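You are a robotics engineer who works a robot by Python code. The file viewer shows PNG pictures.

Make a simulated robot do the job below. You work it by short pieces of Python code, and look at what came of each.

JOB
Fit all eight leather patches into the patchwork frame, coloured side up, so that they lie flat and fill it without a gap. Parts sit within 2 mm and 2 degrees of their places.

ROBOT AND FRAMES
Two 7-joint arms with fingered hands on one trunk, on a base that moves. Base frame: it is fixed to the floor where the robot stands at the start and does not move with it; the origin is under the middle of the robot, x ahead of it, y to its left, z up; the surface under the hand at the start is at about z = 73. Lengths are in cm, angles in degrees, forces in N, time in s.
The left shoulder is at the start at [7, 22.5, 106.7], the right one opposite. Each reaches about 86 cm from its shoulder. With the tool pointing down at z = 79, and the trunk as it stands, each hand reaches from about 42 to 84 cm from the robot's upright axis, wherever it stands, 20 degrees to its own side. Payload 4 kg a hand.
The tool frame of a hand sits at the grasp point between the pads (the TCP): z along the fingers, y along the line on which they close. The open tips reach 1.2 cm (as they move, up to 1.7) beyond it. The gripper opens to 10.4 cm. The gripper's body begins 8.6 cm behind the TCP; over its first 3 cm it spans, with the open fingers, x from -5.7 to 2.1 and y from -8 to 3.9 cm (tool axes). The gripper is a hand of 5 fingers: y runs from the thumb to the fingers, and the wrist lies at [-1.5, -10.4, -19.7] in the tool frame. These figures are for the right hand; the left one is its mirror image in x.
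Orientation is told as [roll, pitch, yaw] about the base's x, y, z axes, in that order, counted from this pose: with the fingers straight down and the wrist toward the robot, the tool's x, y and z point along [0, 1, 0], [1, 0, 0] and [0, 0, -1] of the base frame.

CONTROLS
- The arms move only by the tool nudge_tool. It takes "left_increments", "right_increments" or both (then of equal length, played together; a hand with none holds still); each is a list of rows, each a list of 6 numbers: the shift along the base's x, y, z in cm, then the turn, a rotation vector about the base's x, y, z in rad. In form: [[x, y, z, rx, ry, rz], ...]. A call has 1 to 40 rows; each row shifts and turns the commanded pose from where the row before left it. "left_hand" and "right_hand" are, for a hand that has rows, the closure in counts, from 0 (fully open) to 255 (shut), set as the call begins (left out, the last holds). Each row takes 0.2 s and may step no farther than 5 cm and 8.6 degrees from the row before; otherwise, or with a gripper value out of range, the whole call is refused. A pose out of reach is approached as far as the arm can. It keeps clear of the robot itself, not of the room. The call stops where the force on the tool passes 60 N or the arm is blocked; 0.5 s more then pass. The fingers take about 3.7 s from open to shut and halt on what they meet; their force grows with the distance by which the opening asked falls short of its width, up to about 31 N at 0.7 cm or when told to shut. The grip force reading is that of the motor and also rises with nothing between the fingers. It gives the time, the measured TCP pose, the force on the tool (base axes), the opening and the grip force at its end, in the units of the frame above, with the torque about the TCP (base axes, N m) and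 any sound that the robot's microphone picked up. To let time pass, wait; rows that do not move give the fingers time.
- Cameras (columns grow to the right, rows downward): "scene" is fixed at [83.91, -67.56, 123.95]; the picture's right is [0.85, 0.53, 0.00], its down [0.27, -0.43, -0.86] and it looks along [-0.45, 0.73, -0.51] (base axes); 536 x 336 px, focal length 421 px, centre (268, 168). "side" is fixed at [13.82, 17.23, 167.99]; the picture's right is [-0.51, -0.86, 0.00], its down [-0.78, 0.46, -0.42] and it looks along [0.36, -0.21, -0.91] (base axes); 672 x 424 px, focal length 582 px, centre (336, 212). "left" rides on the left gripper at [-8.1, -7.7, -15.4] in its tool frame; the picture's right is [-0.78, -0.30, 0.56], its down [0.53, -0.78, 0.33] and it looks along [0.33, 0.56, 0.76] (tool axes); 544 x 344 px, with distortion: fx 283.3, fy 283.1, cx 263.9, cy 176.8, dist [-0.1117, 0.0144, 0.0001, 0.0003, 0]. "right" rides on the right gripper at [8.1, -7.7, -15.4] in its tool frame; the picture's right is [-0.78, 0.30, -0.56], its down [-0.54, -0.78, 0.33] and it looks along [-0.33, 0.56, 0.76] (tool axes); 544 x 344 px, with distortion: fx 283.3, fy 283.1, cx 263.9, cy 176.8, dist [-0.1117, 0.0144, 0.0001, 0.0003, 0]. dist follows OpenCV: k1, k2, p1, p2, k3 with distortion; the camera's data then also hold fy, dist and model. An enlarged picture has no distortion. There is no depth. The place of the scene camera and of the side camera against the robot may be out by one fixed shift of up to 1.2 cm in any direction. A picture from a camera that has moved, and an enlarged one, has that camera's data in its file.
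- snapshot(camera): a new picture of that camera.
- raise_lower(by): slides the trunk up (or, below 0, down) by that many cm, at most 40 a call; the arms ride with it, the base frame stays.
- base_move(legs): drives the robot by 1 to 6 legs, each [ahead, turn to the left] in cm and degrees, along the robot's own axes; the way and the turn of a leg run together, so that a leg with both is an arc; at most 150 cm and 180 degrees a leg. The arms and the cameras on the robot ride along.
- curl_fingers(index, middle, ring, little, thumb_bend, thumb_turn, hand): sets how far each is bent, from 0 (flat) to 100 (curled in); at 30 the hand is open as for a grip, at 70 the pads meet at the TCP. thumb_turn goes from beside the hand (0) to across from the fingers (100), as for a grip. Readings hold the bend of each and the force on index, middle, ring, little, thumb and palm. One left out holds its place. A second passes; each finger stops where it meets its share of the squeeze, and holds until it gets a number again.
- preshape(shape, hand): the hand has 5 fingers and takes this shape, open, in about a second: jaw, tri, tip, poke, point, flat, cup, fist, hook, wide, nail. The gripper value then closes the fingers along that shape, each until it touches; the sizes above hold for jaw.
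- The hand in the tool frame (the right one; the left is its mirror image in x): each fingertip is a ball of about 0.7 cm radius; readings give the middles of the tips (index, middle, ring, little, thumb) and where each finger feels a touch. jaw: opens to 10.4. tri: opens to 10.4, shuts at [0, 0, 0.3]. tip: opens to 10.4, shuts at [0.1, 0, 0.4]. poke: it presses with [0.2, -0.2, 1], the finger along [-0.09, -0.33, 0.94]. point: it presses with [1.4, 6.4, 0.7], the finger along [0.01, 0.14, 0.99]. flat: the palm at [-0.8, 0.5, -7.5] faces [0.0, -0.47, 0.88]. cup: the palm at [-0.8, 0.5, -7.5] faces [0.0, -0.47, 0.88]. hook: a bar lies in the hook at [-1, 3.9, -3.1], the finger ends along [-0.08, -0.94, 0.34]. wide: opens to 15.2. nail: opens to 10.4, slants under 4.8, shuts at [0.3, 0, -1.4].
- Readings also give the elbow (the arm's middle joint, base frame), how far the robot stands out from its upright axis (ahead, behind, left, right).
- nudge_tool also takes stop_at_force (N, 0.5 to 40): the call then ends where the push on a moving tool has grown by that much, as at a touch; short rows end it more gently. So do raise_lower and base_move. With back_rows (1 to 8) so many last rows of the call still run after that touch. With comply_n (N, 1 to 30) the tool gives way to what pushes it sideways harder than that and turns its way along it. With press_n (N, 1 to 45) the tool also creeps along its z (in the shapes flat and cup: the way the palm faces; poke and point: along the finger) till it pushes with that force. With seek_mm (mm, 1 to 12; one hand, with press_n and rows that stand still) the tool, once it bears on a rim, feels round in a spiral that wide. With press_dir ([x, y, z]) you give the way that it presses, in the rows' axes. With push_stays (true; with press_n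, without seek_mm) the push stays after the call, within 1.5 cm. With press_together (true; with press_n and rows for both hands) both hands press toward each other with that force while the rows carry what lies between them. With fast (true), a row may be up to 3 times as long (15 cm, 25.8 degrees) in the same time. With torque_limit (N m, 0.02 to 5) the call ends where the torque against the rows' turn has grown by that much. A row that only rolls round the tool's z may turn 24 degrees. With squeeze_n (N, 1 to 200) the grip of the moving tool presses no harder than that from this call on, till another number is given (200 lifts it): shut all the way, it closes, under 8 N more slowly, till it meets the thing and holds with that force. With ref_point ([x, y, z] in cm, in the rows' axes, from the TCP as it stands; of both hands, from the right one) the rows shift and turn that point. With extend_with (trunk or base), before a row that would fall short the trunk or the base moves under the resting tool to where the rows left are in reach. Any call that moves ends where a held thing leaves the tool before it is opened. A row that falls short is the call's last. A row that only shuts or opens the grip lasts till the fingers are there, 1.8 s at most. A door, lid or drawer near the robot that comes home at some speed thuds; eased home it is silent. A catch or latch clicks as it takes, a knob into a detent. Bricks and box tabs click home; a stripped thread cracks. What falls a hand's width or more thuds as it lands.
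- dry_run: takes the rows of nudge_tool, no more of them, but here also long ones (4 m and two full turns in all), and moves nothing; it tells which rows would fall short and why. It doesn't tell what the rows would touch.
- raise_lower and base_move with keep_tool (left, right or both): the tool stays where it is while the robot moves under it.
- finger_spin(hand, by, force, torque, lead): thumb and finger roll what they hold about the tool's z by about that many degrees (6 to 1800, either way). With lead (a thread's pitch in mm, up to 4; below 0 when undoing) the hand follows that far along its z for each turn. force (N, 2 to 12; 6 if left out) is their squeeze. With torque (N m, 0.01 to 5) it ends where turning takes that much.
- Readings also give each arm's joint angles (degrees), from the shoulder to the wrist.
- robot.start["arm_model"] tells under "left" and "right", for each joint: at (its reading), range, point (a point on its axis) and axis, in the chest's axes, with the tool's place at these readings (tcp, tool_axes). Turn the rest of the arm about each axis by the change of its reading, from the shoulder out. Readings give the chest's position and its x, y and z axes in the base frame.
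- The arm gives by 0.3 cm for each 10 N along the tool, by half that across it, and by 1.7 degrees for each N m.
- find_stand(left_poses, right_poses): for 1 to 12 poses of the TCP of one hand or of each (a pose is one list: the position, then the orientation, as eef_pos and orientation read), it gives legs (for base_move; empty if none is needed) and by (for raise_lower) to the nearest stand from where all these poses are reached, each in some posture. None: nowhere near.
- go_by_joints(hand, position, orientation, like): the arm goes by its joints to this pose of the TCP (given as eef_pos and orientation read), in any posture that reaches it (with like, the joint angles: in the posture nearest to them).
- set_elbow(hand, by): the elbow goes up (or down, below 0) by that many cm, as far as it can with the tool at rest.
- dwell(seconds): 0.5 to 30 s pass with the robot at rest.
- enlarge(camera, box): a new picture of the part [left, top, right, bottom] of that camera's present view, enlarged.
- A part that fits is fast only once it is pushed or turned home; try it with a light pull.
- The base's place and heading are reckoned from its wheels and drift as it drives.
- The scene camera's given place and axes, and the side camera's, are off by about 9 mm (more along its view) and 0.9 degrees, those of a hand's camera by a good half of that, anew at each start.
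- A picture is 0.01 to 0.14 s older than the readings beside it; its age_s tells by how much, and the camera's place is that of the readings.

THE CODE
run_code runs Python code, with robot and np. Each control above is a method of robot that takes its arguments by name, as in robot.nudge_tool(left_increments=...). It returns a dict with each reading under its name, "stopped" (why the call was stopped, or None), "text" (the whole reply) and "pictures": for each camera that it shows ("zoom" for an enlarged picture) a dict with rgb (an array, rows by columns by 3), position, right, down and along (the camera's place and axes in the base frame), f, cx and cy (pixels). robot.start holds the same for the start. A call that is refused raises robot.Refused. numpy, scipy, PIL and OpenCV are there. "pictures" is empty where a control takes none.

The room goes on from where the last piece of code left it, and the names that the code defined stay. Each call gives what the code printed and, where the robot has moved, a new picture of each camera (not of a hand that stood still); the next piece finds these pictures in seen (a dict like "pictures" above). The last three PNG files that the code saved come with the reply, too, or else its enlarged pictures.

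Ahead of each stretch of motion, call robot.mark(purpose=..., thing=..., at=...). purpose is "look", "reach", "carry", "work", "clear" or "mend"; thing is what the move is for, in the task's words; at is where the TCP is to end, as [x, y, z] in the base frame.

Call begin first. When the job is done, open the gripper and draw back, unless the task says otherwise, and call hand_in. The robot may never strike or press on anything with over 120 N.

Request:
begin()

```text
The code runs in /workdir/runs/start0.
t: 0.0
left_eef_pos: [53.58, 25.64, 99.5]
left_orientation: [-0.1, 0.0, 0.1]
left_ft_force: [-1.2, 0.5, 0.7]
left_ft_torque: [-0.02, -0.01, -0.01]
left_opening: 10.4
left_grasp_force: 0.0
left_shape: jaw
left_bend: [30.0, 30.0, 30.0, 30.0, 30.0, 97.0]
left_finger forces: [0.0, 0.0, 0.0, 0.1, 0.1, 0.0]
left_fingertips: [[-0.63, 5.8, 0.24], [1.02, 5.94, 0.42], [2.76, 6.04, 0.0], [4.26, 5.76, -1.96], [0.04, -5.9, 0.23]]
left_joint angles: [67.1, 47.5, -34.8, 113.4, 57.4, -106.0, 42.3]
left_elbow: [28.97, 46.1, 99.08]
right_eef_pos: [46.64, -16.08, 99.61]
right_orientation: [-0.2, 0.0, -0.1]
right_ft_force: [0.7, -0.1, 0.1]
right_ft_torque: [0.0, 0.0, 0.01]
right_opening: 10.36
right_grasp_force: 0.1
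right_shape: jaw
right_bend: [30.0, 30.0, 30.0, 30.0, 30.0, 97.0]
right_finger forces: [0.1, 0.1, 0.1, 0.1, 0.0, 0.0]
right_fingertips: [[0.64, 5.75, 0.34], [-1.05, 5.91, 0.4], [-2.79, 5.98, 0.05], [-4.33, 5.72, -1.99], [0.0, -5.91, 0.2]]
right_joint angles: [102.4, 50.8, -77.4, 127.2, 73.7, -93.8, 74.2]
right_elbow: [28.74, -46.62, 111.74]
trunk travel left (down, up): [-56.2, 37.8]
robot x, y, heading: [0.14, 0.37, -0.0]
stands out: [61.2, 27.0, 54.2, 53.8]
chest position: [0.1, 0.1, 106.71]
chest axes: [[1.0, 0.0, -0.0002], [0.0, 1.0, 0.0], [0.0002, 0.0, 1.0]]
at 0 s; pictures: scene, right, left, side
```

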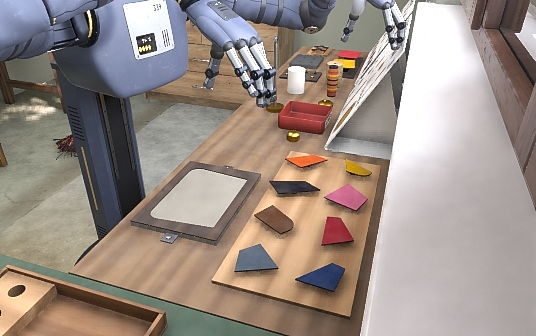

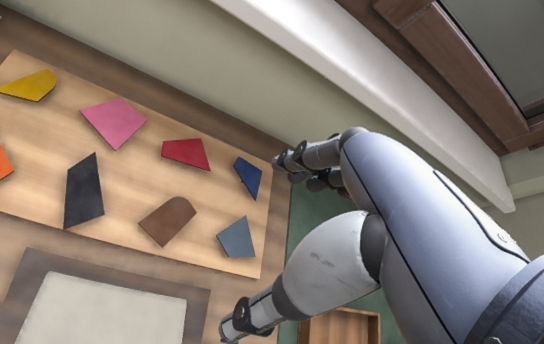

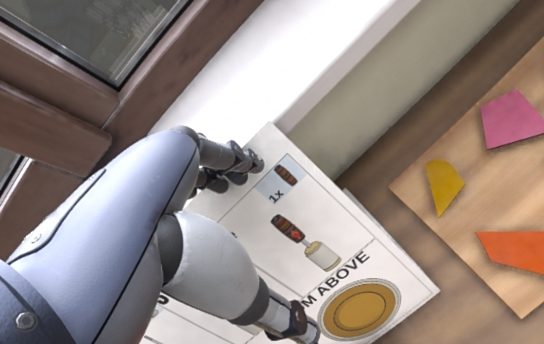

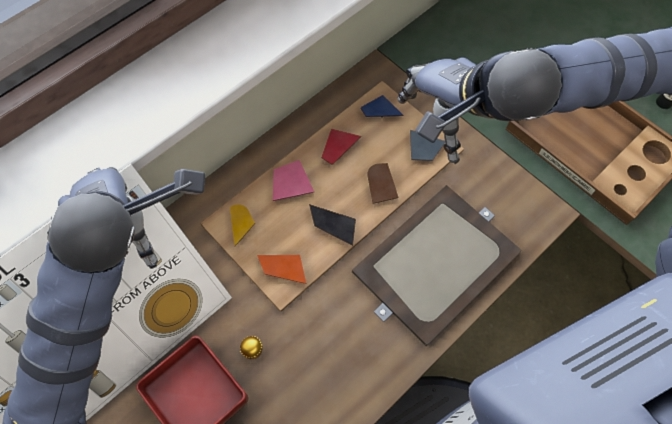

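```python
import cv2, json, pickle
from PIL import Image
print(robot.start.keys())
for k,v in robot.start['pictures'].items():
    print(k,{a:(b if a!='rgb' else b.shape) for a,b in v.items()})
print(robot.start['arm_model'])
z1=robot.enlarge(camera='side',box=[340,170,540,350])
z2=robot.enlarge(camera='side',box=[200,70,480,320])
z3=robot.enlarge(camera='scene',box=[120,140,400,330])
for z in (z1,z2,z3):
    print(z['text']); print({a:(b if a!='rgb' else b.shape) for a,b in z['pictures']['zoom'].items()})
```

```text
dict_keys(['stopped', 'text', 't', 'left_eef_pos', 'left_orientation', 'left_ft_force', 'left_ft_torque', 'left_opening', 'left_grasp_force', 'left_shape', 'left_bend', 'left_finger forces', 'left_fingertips', 'left_joint angles', 'left_elbow', 'right_eef_pos', 'right_orientation', 'right_ft_force', 'right_ft_torque', 'right_opening', 'right_grasp_force', 'right_shape', 'right_bend', 'right_finger forces', 'right_fingertips', 'right_joint angles', 'right_elbow', 'trunk travel left (down, up)', 'robot x, y, heading', 'stands out', 'chest position', 'chest axes', 'pictures', 'arm_model'])
scene {'position': array([ 83.91, -67.56, 123.95]), 'right': array([0.8503, 0.5263, 0.    ]), 'down': array([ 0.2672, -0.4316, -0.8616]), 'along': array([-0.4535,  0.7326, -0.5076]), 'f': 420.9, 'cx': 268.0, 'cy': 168.0, 'age_s': 0.089, 'rgb': (336, 536, 3)}
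right {'position': array([ 38.92,  -7.84, 114.96]), 'right': array([ 0.2949, -0.7768,  0.5564]), 'down': array([-0.7785, -0.533 , -0.3316]), 'along': array([ 0.5541, -0.3353, -0.7619]), 'f': 283.3, 'cx': 263.9, 'cy': 176.8, 'fy': 283.1, 'dist': array([-1.117e-01,  1.440e-02,  1.000e-04,  3.000e-04,  0.000e+00]), 'model': 'radial', 'age_s': 0.04, 'rgb': (344, 544, 3)}
left {'position': array([ 45.95,  17.43, 114.92]), 'right': array([-0.2954, -0.7756, -0.5579]), 'down': array([-0.776 ,  0.5353, -0.3333]), 'along': array([ 0.5572,  0.3345, -0.7601]), 'f': 283.3, 'cx': 263.9, 'cy': 176.8, 'fy': 283.1, 'dist': array([-1.117e-01,  1.440e-02,  1.000e-04,  3.000e-04,  0.000e+00]), 'model': 'radial', 'age_s': 0.023, 'rgb': (344, 544, 3)}
side {'position': array([ 13.82,  17.23, 167.99]), 'right': array([-0.5082, -0.8612,  0.    ]), 'down': array([-0.7804,  0.4605, -0.4231]), 'along': array([ 0.3644, -0.215 , -0.9061]), 'f': 582.5, 'cx': 336.0, 'cy': 212.0, 'age_s': 0.077, 'rgb': (424, 672, 3)}
{'left': {'at': [67.05, 47.53, -34.82, 113.39, 57.41, -105.95, 42.27], 'range': [[-66.0, 170.0], [-23.0, 147.0], [-147.0, 147.0], [2.0, 144.0], [-164.0, 164.0], [-115.0, 115.0], [-172.0, 172.0]], 'point': [[6.98, 15.5, 0.01], [6.98, 22.5, 0.01], [13.14, 29.8, -2.6], [28.92, 46.07, -7.49], [34.62, 40.7, -1.08], [43.11, 27.07, 12.58], [46.42, 27.07, 8.18]], 'axis': [[0.0, -1.0, 0.0], [0.3897, 0.0, 0.9209], [-0.6219, -0.7376, 0.2631], [0.3351, -0.5543, -0.7618], [-0.4028, 0.6467, -0.6477], [-0.5371, -0.74, -0.4049], [-0.6019, 0.0, 0.7985]], 'slides': [False, False, False, False, False, False, False], 'tcp': [53.56, 25.57, -7.15], 'tool_axes': [[-0.0001, 1.0, 0.0], [1.0, 0.0001, 0.0002], [0.0002, 0.0, -1.0]]}, 'right': {'at': [102.39, 50.82, -77.45, 127.16, 73.66, -93.79, 74.17], 'range': [[-66.0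, 170.0], [-23.0, 147.0], [-147.0, 147.0], [2.0, 144.0], [-164.0, 164.0], [-115.0, 115.0], [-172.0, 172.0]], 'point': [[6.98, -15.5, 0.01], [6.98, -22.5, 0.01], [13.09, -30.18, 1.35], [28.73, -46.85, 5.23], [32.32, -37.82, 8.05], [36.1, -17.59, 12.62], [39.41, -17.59, 8.23]], 'axis': [[0.0, -1.0, 0.0], [0.2148, 0.0, -0.9767], [0.617, -0.7751, 0.1357], [-0.3742, -0.1373, 0.9171], [0.179, 0.9597, 0.2167], [0.7679, -0.2739, 0.579], [0.6019, -0.0007, -0.7986]], 'slides': [False, False, False, False, False, False, False], 'tcp': [46.54, -16.1, -7.1], 'tool_axes': [[0.0014, 1.0, 0.0002], [1.0, -0.0014, 0.0001], [0.0001, 0.0002, -1.0]]}}
2.36 times; it has an f, cx and cy of its own
{'position': array([ 13.82,  17.23, 167.99]), 'right': array([-0.5082, -0.8612,  0.    ]), 'down': array([-0.7804,  0.4605, -0.4231]), 'along': array([ 0.3644, -0.215 , -0.9061]), 'f': 1372.0, 'cx': 91.0, 'cy': 98.9, 'age_s': 0.077, 'rgb': (424, 672, 3)}
1.70 times; it has an f, cx and cy of its own
{'position': array([ 13.82,  17.23, 167.99]), 'right': array([-0.5082, -0.8612,  0.    ]), 'down': array([-0.7804,  0.4605, -0.4231]), 'along': array([ 0.3644, -0.215 , -0.9061]), 'f': 987.9, 'cx': 329.2, 'cy': 240.8, 'age_s': 0.077, 'rgb': (424, 672, 3)}
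1.77 times; it has an f, cx and cy of its own
{'position': array([ 83.91, -67.56, 123.95]), 'right': array([0.8503, 0.5263, 0.    ]), 'down': array([ 0.2672, -0.4316, -0.8616]), 'along': array([-0.4535,  0.7326, -0.5076]), 'f': 744.3, 'cx': 282.1, 'cy': 49.5, 'age_s': 0.089, 'rgb': (336, 536, 3)}
at 0 s; pictures: 002_zoom.png, 003_zoom.png, 004_zoom.png
```

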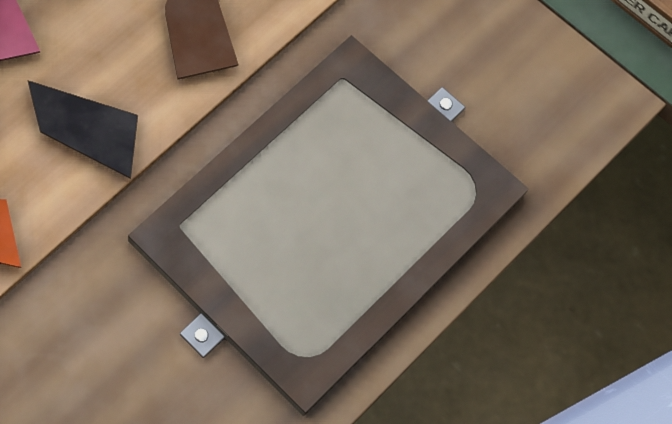

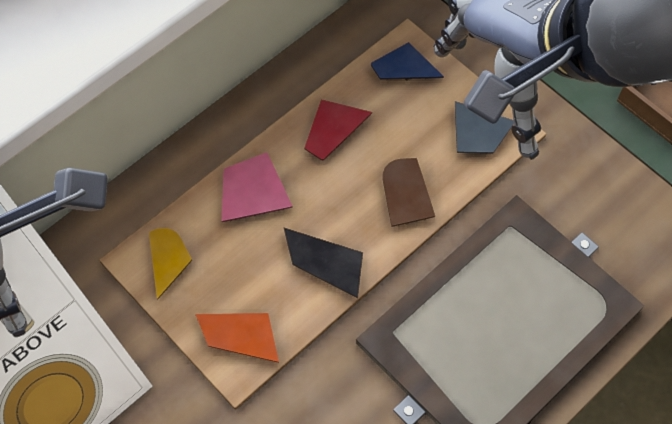

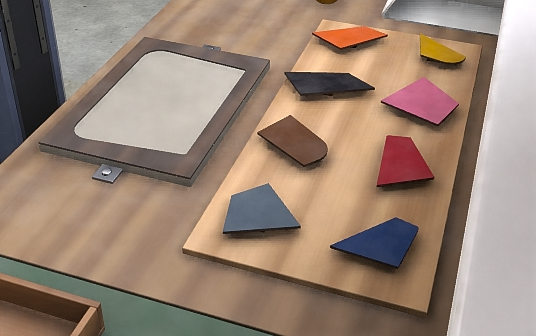

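```python
def zoom(cam,box):
    z=robot.enlarge(camera=cam,box=box); return z['pictures']['zoom']
a=zoom('scene',[220,225,310,290])
b=zoom('scene',[280,245,370,305])
c=zoom('scene',[120,185,250,260])
```

```text
at 0 s; pictures: 005_zoom.png, 006_zoom.png, 007_zoom.png
```

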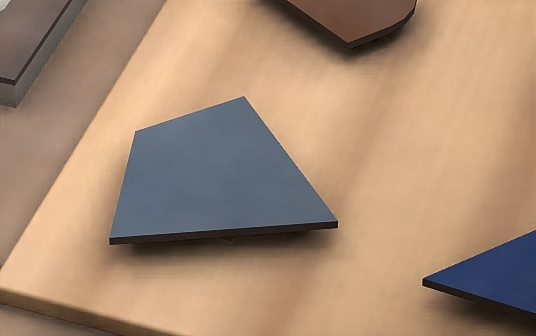

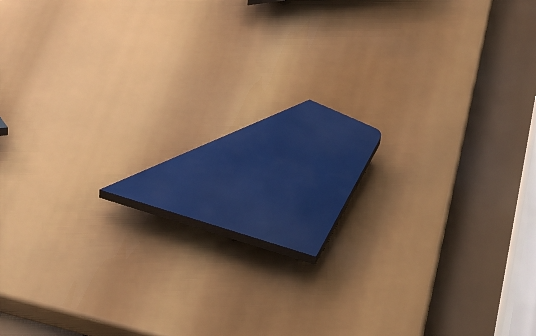

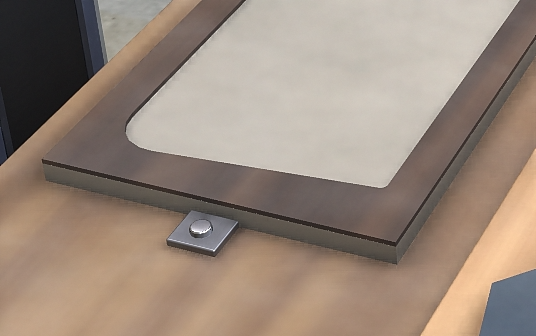

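```python
def proj(c,P):
    P=np.atleast_2d(P)-c['position']
    z=P@c['along']; x=P@c['right']/z; y=P@c['down']/z
    if 'dist' in c and c['dist'] is not None:
        k1,k2,p1,p2,k3=c['dist']; r2=x*x+y*y; s=1+k1*r2+k2*r2*r2+k3*r2**3
        x,y=x*s+2*p1*x*y+p2*(r2+2*x*x), y*s+p1*(r2+2*y*y)+2*p2*x*y
    return np.c_[c['cx']+c['f']*x, c['cy']+c.get('fy',c['f'])*y]
def rays(c,uv):
    uv=np.atleast_2d(np.array(uv,float))
    if 'dist' in c and c['dist'] is not None:
        K=np.array([[c['f'],0,c['cx']],[0,c['fy'],c['cy']],[0,0,1]])
        xy=cv2.undistortPoints(uv.reshape(-1,1,2),K,np.array(c['dist'])).reshape(-1,2)
    else:
        xy=(uv-[c['cx'],c['cy']])/[c['f'],c.get('fy',c['f'])]
    return xy[:,:1]*c['right']+xy[:,1:]*c['down']+c['along']
def back(c,uv,z):
    d=rays(c,uv); t=(z-c['position'][2])/d[:,2]
    return c['position']+d*t[:,None]
S=robot.start['pictures']
side_px=dict(yellow=(241,222),pink=(292,180),red=(340,145),navy=(382,107),orange=(283,268),black=(333,224),brown=(382,183),grey=(426,145))
P0={k:back(S['side'],v,75)[0] for k,v in side_px.items()}
for k,v in P0.items(): print(k,v.round(1),[proj(S[c],v)[0].round(0) for c in ('scene','right','left')])
print(back(S['side'],[(353,271),(447,186),(521,251),(428,344)],74).round(1))
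Z={}
for k,v in P0.items():
    for cam,hw in (('side',56),('scene',45),('right',70),('left',90)):
        u=proj(S[cam],v)[0]; H,W=S[cam]['rgb'].shape[:2]
        if not(0<u[0]<W and 0<u[1]<H): continue
        hh=hw*H/W
        u=np.clip(u,[hw,hh],[W-hw,H-hh])
        Z[k,cam]=zoom(cam,[int(u[0]-hw),int(u[1]-hh),int(u[0]+hw),int(u[1]+hh)])
print(list(Z))
def sheet(ims,cols,name,scale=1):
    h=max(i.shape[0] for i in ims); w=max(i.shape[1] for i in ims)
    rows=(len(ims)+cols-1)//cols
    out=np.zeros((rows*h,cols*w,3),np.uint8)
    for n,i in enumerate(ims): out[n//cols*h:n//cols*h+i.shape[0],n%cols*w:n%cols*w+i.shape[1]]=i
    if scale!=1: out=cv2.resize(out,None,fx=scale,fy=scale,interpolation=cv2.INTER_AREA if scale<1 else cv2.INTER_CUBIC)
    Image.fromarray(out).save(name)
for cam in ('side','scene','right'):
    sheet([Z[k,cam]['rgb'] for k in P0 if (k,cam) in Z],3,cam+'_s.png')
```

```text
yellow [58.  10.4 75. ] [array([353., 175.]), array([36., 93.]), array([451., 179.])]
pink [60.8 -1.2 75. ] [array([344., 205.]), array([122., 127.]), array([518., 113.])]
red [ 62.7 -12.5  75. ] [array([330., 240.]), array([192., 159.]), array([584.,  53.])]
navy [ 65.9 -23.8  75. ] [array([318., 287.]), array([253., 181.]), array([652., -18.])]
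orange [46.8  8.2 75. ] [array([304., 166.]), array([-12., 165.]), array([529., 247.])]
black [49.5 -3.2 75. ] [array([290., 193.]), array([ 87., 197.]), array([608., 172.])]
brown [ 52.  -14.9  75. ] [array([271., 227.]), array([174., 225.]), array([707.,  93.])]
grey [ 54.6 -26.3  75. ] [array([248., 270.]), array([243., 244.]), array([984., -48.])]
[[ 40.6  -1.9  74. ]
 [ 45.9 -25.1  74. ]
 [ 29.  -28.8  74. ]
 [ 23.9  -5.9  74. ]]
[('yellow', 'side'), ('yellow', 'scene'), ('yellow', 'right'), ('yellow', 'left'), ('pink', 'side'), ('pink', 'scene'), ('pink', 'right'), ('pink', 'left'), ('red', 'side'), ('red', 'scene'), ('red', 'right'), ('navy', 'side'), ('navy', 'scene'), ('navy', 'right'), ('orange', 'side'), ('orange', 'scene'), ('orange', 'left'), ('black', 'side'), ('black', 'scene'), ('black', 'right'), ('brown', 'side'), ('brown', 'scene'), ('brown', 'right'), ('grey', 'side'), ('grey', 'scene'), ('grey', 'right')]
at 0 s; pictures: scene_s.png, right_s.png
```

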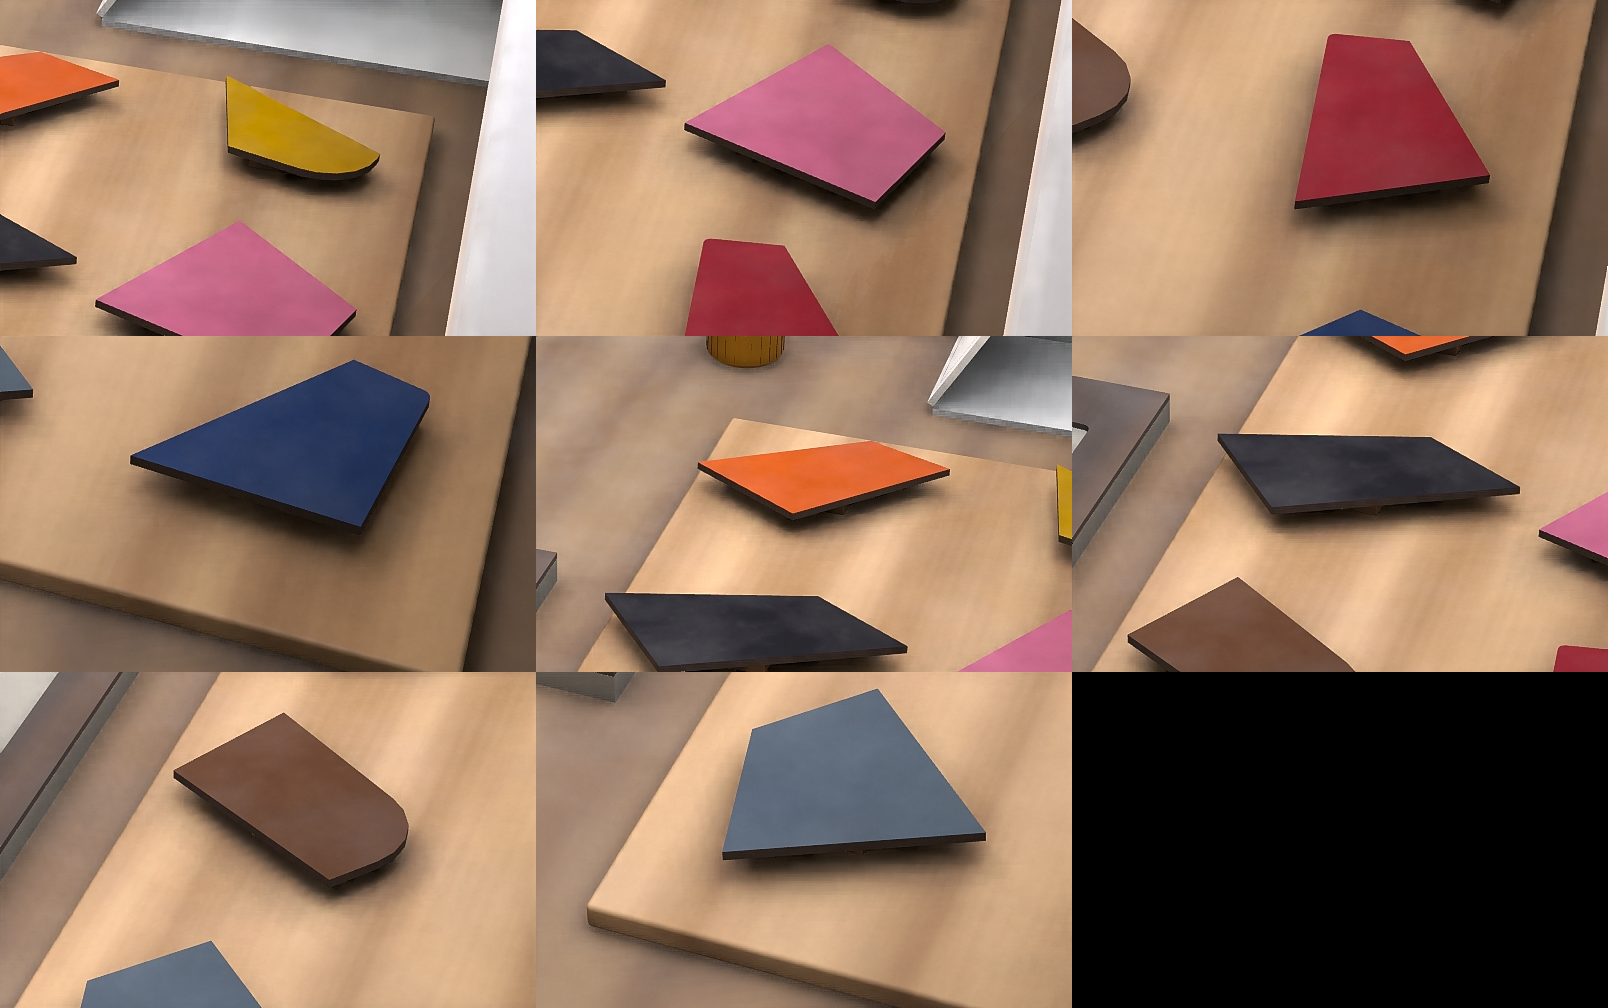

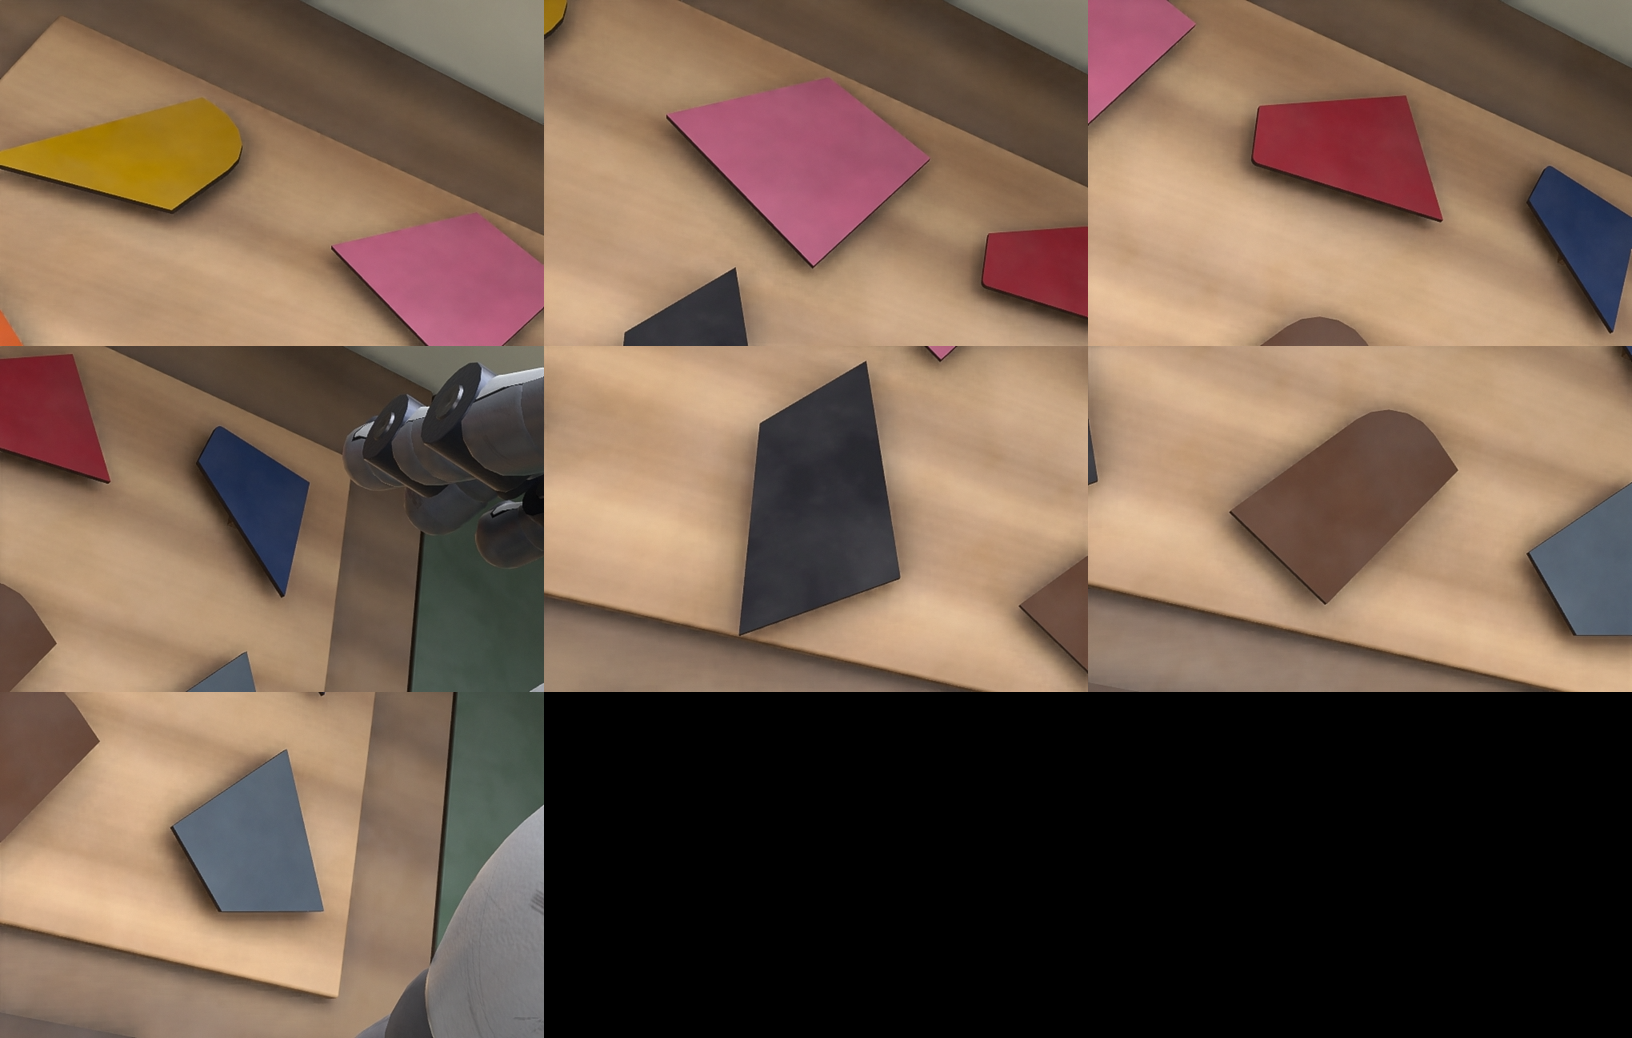

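```python
sheet([Z[k,'side']['rgb'] for k in P0],3,'side_s.png')
sheet([Z[k,'left']['rgb'] for k in P0 if (k,'left') in Z],3,'left_s.png')
for k in Z: print(k,Z[k]['f'],Z[k]['cx'],Z[k]['cy'],Z[k]['rgb'].shape)
```

```text
('yellow', 'side') 3478.4 909.3 155.3 (424, 672, 3)
('yellow', 'scene') 2481.0 -233.1 129.7 (336, 536, 3)
('yellow', 'right') 872.3 934.9 463.8 (346, 544, 3)
('yellow', 'left') 714.6 -245.7 169.3 (346, 544, 3)
('pink', 'side') 3478.4 604.7 406.1 (424, 672, 3)
('pink', 'scene') 2481.0 -180.0 -47.2 (336, 536, 3)
('pink', 'right') 974.2 796.5 358.3 (346, 544, 3)
('pink', 'left') 689.0 -247.0 354.5 (346, 544, 3)
('red', 'side') 3478.4 318.1 615.1 (424, 672, 3)
('red', 'scene') 2506.6 -95.3 -254.8 (336, 536, 3)
('red', 'right') 1060.9 554.6 242.1 (346, 544, 3)
('navy', 'side') 3478.4 67.3 842.0 (424, 672, 3)
('navy', 'scene') 2506.6 -29.8 -540.7 (336, 536, 3)
('navy', 'right') 1085.9 314.9 158.1 (346, 544, 3)
('orange', 'side') 3478.4 658.5 -119.4 (424, 672, 3)
('orange', 'scene') 2481.0 61.7 182.7 (336, 536, 3)
('orange', 'left') 687.5 -246.4 -20.4 (346, 544, 3)
('black', 'side') 3478.4 359.9 143.3 (424, 672, 3)
('black', 'scene') 2481.0 138.3 23.6 (336, 536, 3)
('black', 'right') 934.5 902.5 102.3 (346, 544, 3)
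('brown', 'side') 3478.4 67.3 388.2 (424, 672, 3)
('brown', 'scene') 2481.0 256.2 -176.8 (336, 536, 3)
('brown', 'right') 1039.0 617.1 -9.1 (346, 544, 3)
('grey', 'side') 3478.4 -195.5 615.1 (424, 672, 3)
('grey', 'scene') 2506.6 387.1 -433.5 (336, 536, 3)
('grey', 'right') 1070.6 354.2 -87.8 (346, 544, 3)
at 0 s; pictures: left_s.png
```

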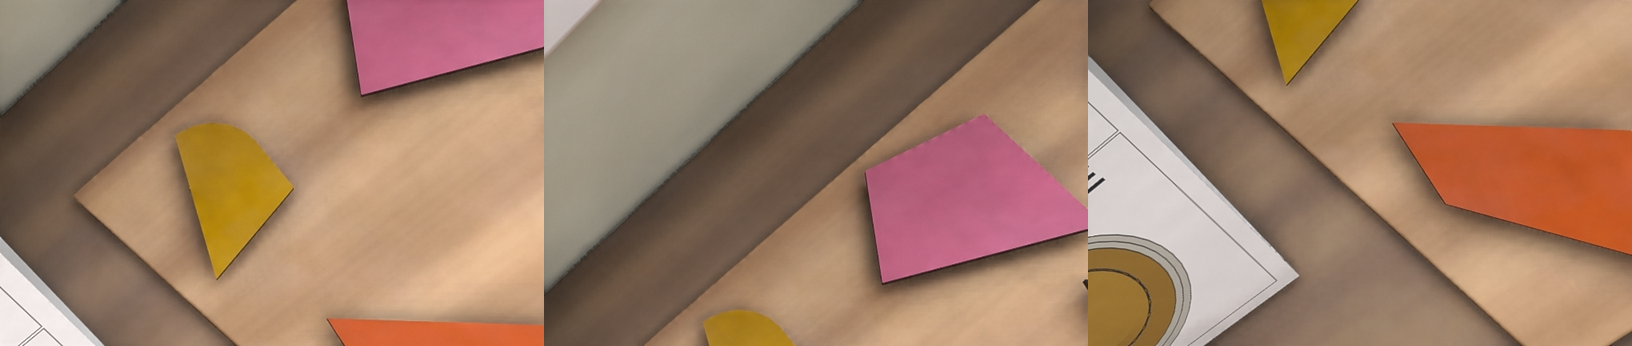

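View /workdir/runs/start0/side_s.png

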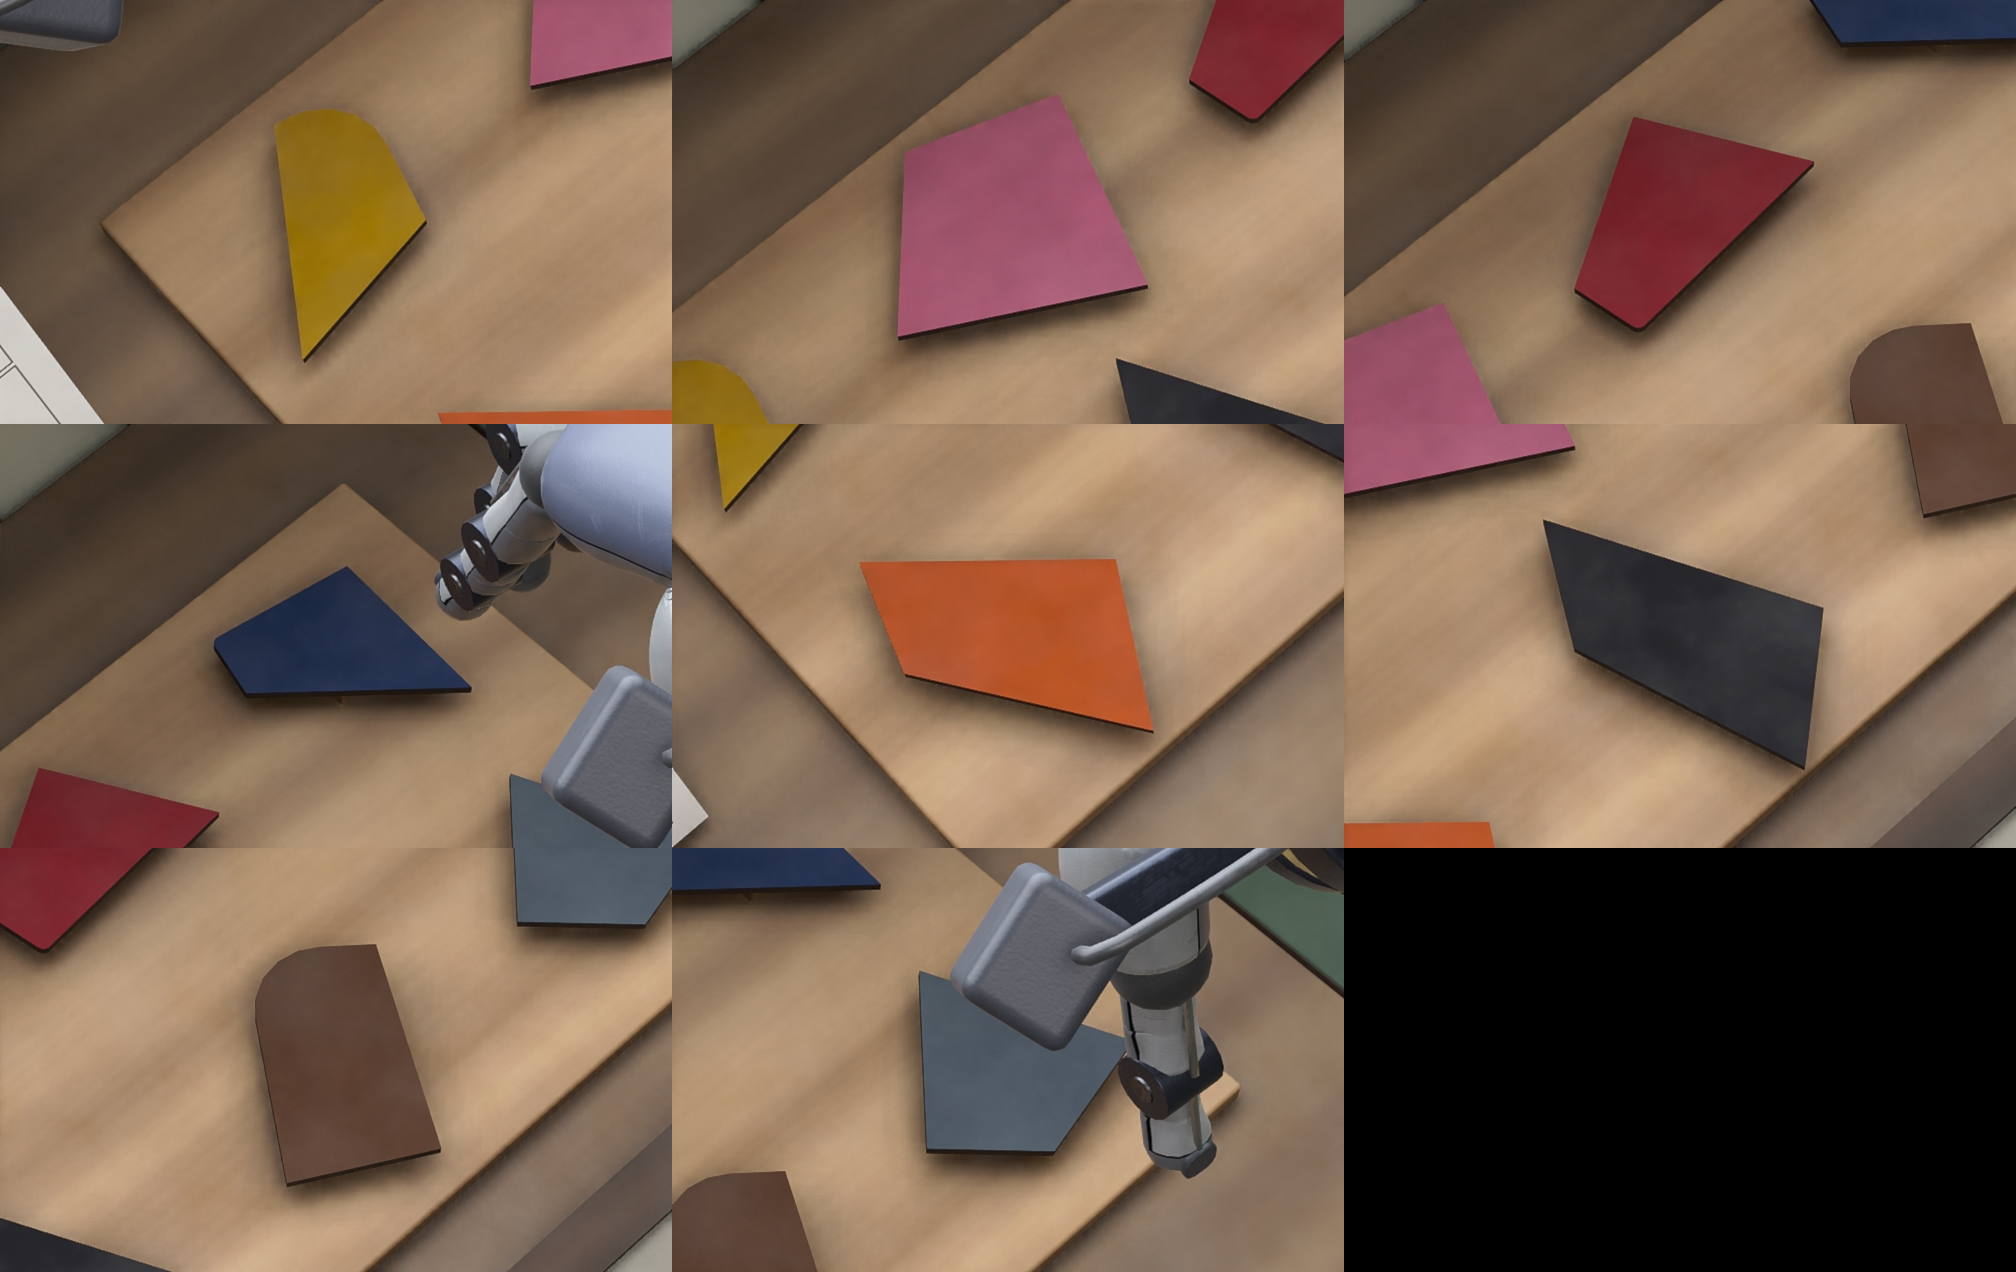

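```python
F={}
F['side',0]=zoom('side',[345,225,457,296])
F['side',1]=zoom('side',[395,180,507,251])
F['side',2]=zoom('side',[425,210,537,281])
F['side',3]=zoom('side',[370,280,482,351])
F['scene',0]=zoom('scene',[125,185,235,254])
F['scene',1]=zoom('scene',[160,150,270,219])
F['right',0]=zoom('right',[0,240,130,344])
F['right',1]=zoom('right',[100,260,230,344])
sheet([F['side',i]['rgb'] for i in range(4)],2,'f1.png')
sheet([F[k]['rgb'] for k in F if k[0]!='side'],2,'f2.png')
```

```text
at 0 s; pictures: f1.png, f2.png
```

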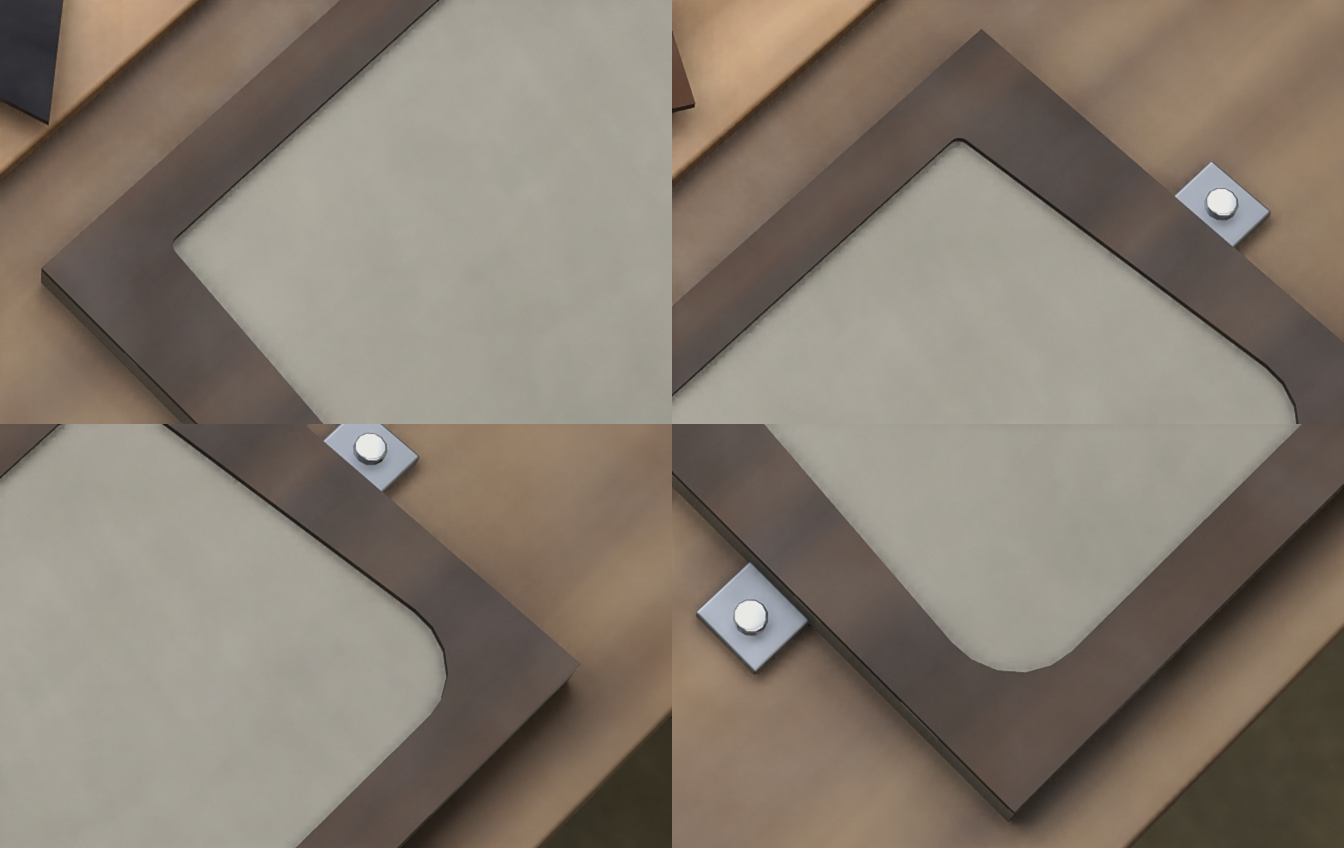

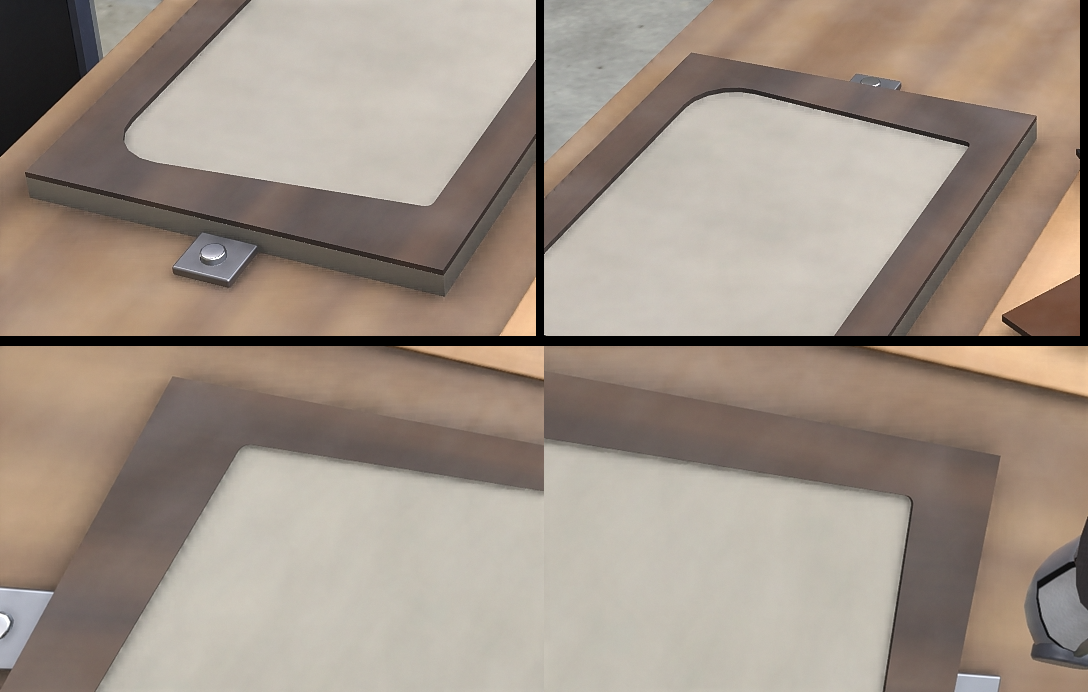

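```python
from scipy.optimize import least_squares
from scipy.spatial.transform import Rotation as Rot
from scipy import ndimage as ndi
N=None
man={
('yellow','side'):[(275,126),(358,86),(426,220),(304,358)],
('pink','side'):[(233,152),(387,94),(476,285),(226,336)],
('red','side'):[(289,117),(469,161),(296,330),(231,289)],
('navy','side'):[(347,143),(471,263),(246,269),(212,219)],
('orange','side'):[(188,138),(444,135),(481,306),(233,250)],
('black','side'):[(199,96),(479,184),(461,343),(230,225)],
('brown','side'):[(376,96),(441,300),(287,335),(243,103)],
('grey','side'):[(247,123),N,(381,303),(254,301)],
('yellow','scene'):[(379,155),N,(228,147),(227,75)],
('pink','scene'):[(409,133),(340,202),(149,124),(293,44)],
('red','scene'):[(418,175),(223,202),(257,33),(338,41)],
('navy','scene'):[(360,190),(131,121),(354,24),(432,58)],
('orange','scene'):[(414,133),(256,177),(162,128),(338,105)],
('black','scene'):[(448,151),(202,172),(146,98),(360,101)],
('brown','scene'):[(332,208),(174,99),(284,41),N],
('grey','scene'):[(450,161),(187,180),(216,58),(342,17)],
('yellow','right'):[(204,97),N,(173,209),N],
('pink','right'):[(286,77),(386,158),(270,265),(124,115)],
('red','right'):[(318,96),(355,219),(164,161),(172,106)],
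('navy','right'):[(309,136),(284,250),(199,115),(218,79)],
('black','right'):[(322,16),(356,231),(196,288),(216,77)],
('brown','right'):[(370,123),(238,257),(143,165),N],
('grey','right'):[(287,57),(323,218),(222,219),(173,134)],
('yellow','left'):[(175,135),N,(293,187),(217,278)],
('pink','left'):[(322,172),(442,114),N,(339,282)],
('orange','left'):[(305,123),N,N,(358,204)],
}
obs=[]
for (k,cam),vs in man.items():
    for i,v in enumerate(vs):
        if v: obs.append((cam,Z[k,cam],(k,i),np.array(v,float)))
for i,l in enumerate([[('side',0,42,268),('scene',1,493,116),('right',0,173,30)],[('side',1,309,29),('scene',0,444,271),('right',1,456,110)],[('side',2,580,241),('scene',0,25,172)],[('side',3,343,388),('scene',1,148,53)]]):
    for cam,j,u,v in l: obs.append((cam,F[cam,j],('outer',i),np.array([u,v],float)))
keys=sorted({o[2] for o in obs})
cams=['side','scene','right','left']
def corr(c,d):
    # d: shift (cm) and rotvec (deg) in the camera's own axes
    R=np.c_[c['right'],c['down'],c['along']]
    U,_,Vt=np.linalg.svd(R); R=U@Vt
    R2=R@Rot.from_rotvec(np.radians(d[3:6])).as_matrix()
    o=dict(c); o['position']=c['position']+R@d[:3]; o['right'],o['down'],o['along']=R2.T
    return o
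x0=np.zeros(24+2+2*len(keys)); x0[24:26]=[75.5,74.3]
for n,k in enumerate(keys):
    o=[o for o in obs if o[2]==k][0]; x0[26+2*n:28+2*n]=back(o[1],o[3],75)[0,:2]
def res(x):
    r=[]
    for cam,c,k,uv in obs:
        i=cams.index(cam); n=keys.index(k)
        P=np.r_[x[26+2*n:28+2*n],x[25] if k[0]=='outer' else x[24]]
        r+=list(proj(corr(c,x[6*i:6*i+6]),P)[0]-uv)
    sg=np.r_[[.8]*3,[.55]*3,[.8]*3,[.55]*3,[.3]*3,[.3]*3,[.3]*3,[.3]*3]
    return np.r_[r,x[:24]/sg]
s=least_squares(res,x0,loss='soft_l1')
print(np.round(s.x[:24].reshape(4,6),2),s.x[24:26],np.std(s.fun[:-24]),np.abs(s.fun).max())
CC={c:s.x[6*i:6*i+6].copy() for i,c in enumerate(cams)}
V={}
for n,k in enumerate(keys): V.setdefault(k[0],np.zeros((4,2)))[k[1]]=s.x[26+2*n:28+2*n]
ZP,ZF=s.x[24:26]
def desc(p):
    e=np.roll(p,-1,0)-p; L=np.linalg.norm(e,axis=1); u=e/L[:,None]
    ang=np.degrees(np.arccos((-np.roll(u,1,0)*u).sum(1)))
    ar=.5*np.sum(p[:,0]*np.roll(p[:,1],-1)-p[:,1]*np.roll(p[:,0],-1))
    return 'L',L.round(2),'ang',ang.round(1),'A',round(ar,2)
for k in V: print(k,V[k].round(2).tolist(),*desc(V[k]))
print(np.sqrt(np.diag(np.linalg.inv(s.jac.T@s.jac)))[24:30])
```

```text
[[-0.19  0.68 -0.37  0.27 -0.37  0.02]
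 [-1.04  0.71  0.62 -0.04  0.65 -0.15]
 [ 0.02 -0.07 -0.01 -0.12 -0.17 -0.23]
 [-0.   -0.14 -0.    0.12  0.02 -0.32]] [75.43944197 74.79955024] 0.489163859176655 2.5156711142534505
black [[55.05, -0.56], [48.39, -6.21], [44.37, -3.18], [50.96, 0.71]] L [8.73 5.04 7.66 4.28] ang [ 57.6 102.7  67.5 132.2] A -33.59
brown [[55.05, -17.0], [48.13, -14.92], [49.48, -10.38], [56.89, -13.41]] L [7.23 4.74 8.01 4.04] ang [100.4  90.1  84.3  85.1] A -33.25
grey [[59.01, -24.59], [53.46, -28.84], [51.41, -24.52], [53.48, -21.2]] L [6.99 4.78 3.91 6.49] ang [ 69.   77.8 122.9  90.3] A -29.03
navy [[68.37, -24.43], [62.37, -25.34], [65.84, -19.04], [68.1, -19.13]] L [6.07 7.2  2.27 5.31] ang [ 95.8  52.5 116.5  95.1] A -23.32
orange [[51.11, 11.76], [47.47, 5.43], [42.5, 6.99], [47.49, 12.2]] L [7.3  5.21 7.21 3.65] ang [ 67.  102.5  63.7 126.9] A -29.09
outer [[40.87, -0.85], [46.08, -23.98], [29.08, -27.78], [23.9, -4.68]] L [23.71 17.42 23.68 17.39] ang [90.  89.9 90.  90.1] A -412.4
pink [[64.45, 1.54], [63.86, -3.47], [56.73, -2.6], [59.01, 4.64]] L [5.05 7.18 7.59 6.26] ang [113.   89.7  79.5  77.7] A -41.36
red [[66.77, -11.9], [62.47, -15.94], [59.97, -8.16], [62.27, -7.19]] L [5.9  8.17 2.49 6.51] ang [ 89.5  64.6  94.9 110.9] A -29.35
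yellow [[61.69, 11.78], [61.61, 9.09], [56.69, 9.32], [54.57, 14.32]] L [2.7  4.93 5.43 7.56] ang [107.9  89.  115.7  47.4] A -21.75
[0.46225759 0.46827672 0.26881824 0.2376633  0.25136378 0.24292056]
at 0 s; pictures: none, as the robot has not moved
```

```python
def ortho(c,x0,x1,y0,y1,z,ppc=40):
    # picture: up=+x, right=-y
    xs=x1-(np.arange(int((x1-x0)*ppc))+.5)/ppc; ys=y1-(np.arange(int((y1-y0)*ppc))+.5)/ppc
    X,Y=np.meshgrid(xs,ys,indexing='ij')
    uv=proj(c,np.c_[X.ravel(),Y.ravel(),np.full(X.size,z)]).reshape(*X.shape,2).astype(np.float32)
    return cv2.remap(c['rgb'],uv[...,0]-.5,uv[...,1]-.5,cv2.INTER_CUBIC)
def samp(c,uv):
    im=c['rgb'].astype(np.float32)
    return np.stack([ndi.map_coordinates(im[...,i],[uv[...,1]-.5,uv[...,0]-.5],order=1,mode='nearest') for i in range(3)],-1)
cs=[corr(F['side',i],CC['side']) for i in range(4)]
def line_x(p,q,r,s_):
    A=np.c_[q-p,r-s_]; t=np.linalg.solve(A,r-p); return p+t[0]*(q-p)
b=lambda i,uv: back(cs[i],uv,ZF)[0,:2]
far=(b(0,(185,233)),b(1,(275,145))); rgt=(b(1,(300,143)),b(2,(405,178))); near=(b(2,(420,300)),b(3,(400,222))); lft=(b(3,(270,208)),b(0,(180,255)))
V['inner']=np.array([line_x(*lft,*far),line_x(*far,*rgt),line_x(*rgt,*near),line_x(*near,*lft)])
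print(V['inner'].round(2),desc(V['inner']), sum(desc(V[k])[-1] for k in P0))
# profiles across inner edges
for key in F:
    c=corr(F[key],CC[key[0]]); H,W=c['rgb'].shape[:2]
    for i in range(4):
        p,q=V['inner'][i],V['inner'][(i+1)%4]; u=(q-p)/np.linalg.norm(q-p); n=np.array([-u[1],u[0]])
        ts=np.linspace(.2 if i>1 else .05,.8 if i in(1,2) else .95,200); ss=np.arange(-.3,.31,.025)
        P=p+ts[:,None,None]*(q-p)+ss[None,:,None]*n
        uv=proj(c,np.c_[P.reshape(-1,2),np.full(P.size//2,ZF)]).reshape(len(ts),len(ss),2)
        ok=((uv>2)&(uv<[W-2,H-2])).all((1,2))
        if ok.sum()>30: print(key,i,ok.sum(),samp(c,uv[ok]).mean((0,2)).round().astype(int))
```

```text
[[ 39.58  -4.38]
 [ 43.51 -21.4 ]
 [ 30.57 -25.47]
 [ 26.31  -6.08]] ('L', array([17.47, 13.56, 19.86, 13.38]), 'ang', array([95.7, 94.5, 84.9, 84.9]), 'A', np.float64(-250.44)) -240.74
('side', 0) 0 124 [151 148 145 142 137 133 126 119 112 107 105 101  84  60  52  66  78  80
  79  79  79  79  78  78  78]
('side', 0) 3 113 [156 155 154 153 151 149 148 146 145 143 143 143 136 112  89  84  85  86
  85  85  85  85  85  85  85]
('side', 1) 0 140 [146 142 138 134 129 123 115 109 105 103  97  78  58  56  70  80  81  80
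  80  80  80  80  80  80  80]
('side', 1) 1 200 [137 133 130 127 126 126 118  90  53  32  31  44  66  80  83  82  82  82
  82  82  82  82  82  82  82]
('side', 2) 1 160 [137 133 129 126 124 124 118  93  54  32  30  42  65  81  84  83  83  83
  83  83  83  83  83  83  83]
('side', 2) 2 65 [156 156 156 155 154 153 151 149 147 145 143 142 142 127  94  80  81  82
  82  83  83  83  82  82  82]
('side', 3) 2 126 [152 151 151 150 149 148 147 145 143 141 139 137 135 135 126  98  78  76
  77  78  78  78  78  79  79]
('side', 3) 3 144 [153 152 150 149 147 145 144 142 141 140 141 135 114  92  86  86  87  87
  87  87  87  87  87  87  87]
('scene', 0) 0 109 [193 192 191 190 189 188 187 186 185 186 190 187 160 119  96  95  98 100
 100 100 100 100 100 100 101]
('scene', 0) 1 200 [192 191 191 191 191 191 193 196 199 189 157 119  97  94  97 100 101 101
 101 101 101 101 101 101 101]
('scene', 0) 2 123 [166 165 164 165 169 168 146 106  71  58  59  62  62  62  69  84  98 105
 104 103 102 102 102 101 101]
('scene', 1) 0 173 [195 194 194 193 192 191 190 189 188 188 190 191 181 152 119  99  94  96
  98  98  98  98  98  98  98]
('scene', 1) 2 168 [169 167 166 166 169 172 166 141 103  73  61  61  63  63  65  72  85  96
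 100 100 100  99  99  99  99]
('scene', 1) 3 200 [104  70  48  39  38  40  42  43  42  41  41  44  55  72  91 106 113 113
 111 109 108 107 107 107 107]
('right', 0) 0 137 [180 178 175 172 168 164 158 151 143 136 131 128 122 111  99  93  94  95
  95  95  94  94  94  94  94]
('right', 0) 3 150 [178 175 173 170 167 163 159 155 151 149 148 133 108  98 101 104 104 104
 104 104 104 104 104 103 104]
('right', 1) 0 146 [180 177 174 170 166 161 155 146 135 127 123 120 112 100  94  95  96  96
  96  96  96  96  96  96  97]
('right', 1) 1 108 [174 170 166 161 157 155 156 152 120  71  43  53  80  98  99  97  97  97
  97  97  97  97  97  97  97]
at 0 s; pictures: none, as the robot has not moved
```

```python
a=zoom('scene',[195,60,285,116]); b_=zoom('right',[200,280,290,344]); c=zoom('right',[260,130,350,194]); d=zoom('scene',[330,0,420,56])
sheet([a['rgb'],b_['rgb'],c['rgb'],d['rgb']],2,'t.png',1.5)
TIP0=dict(a=a,b=b_,c=c,d=d)
```

```text
at 0 s; pictures: t.png
```

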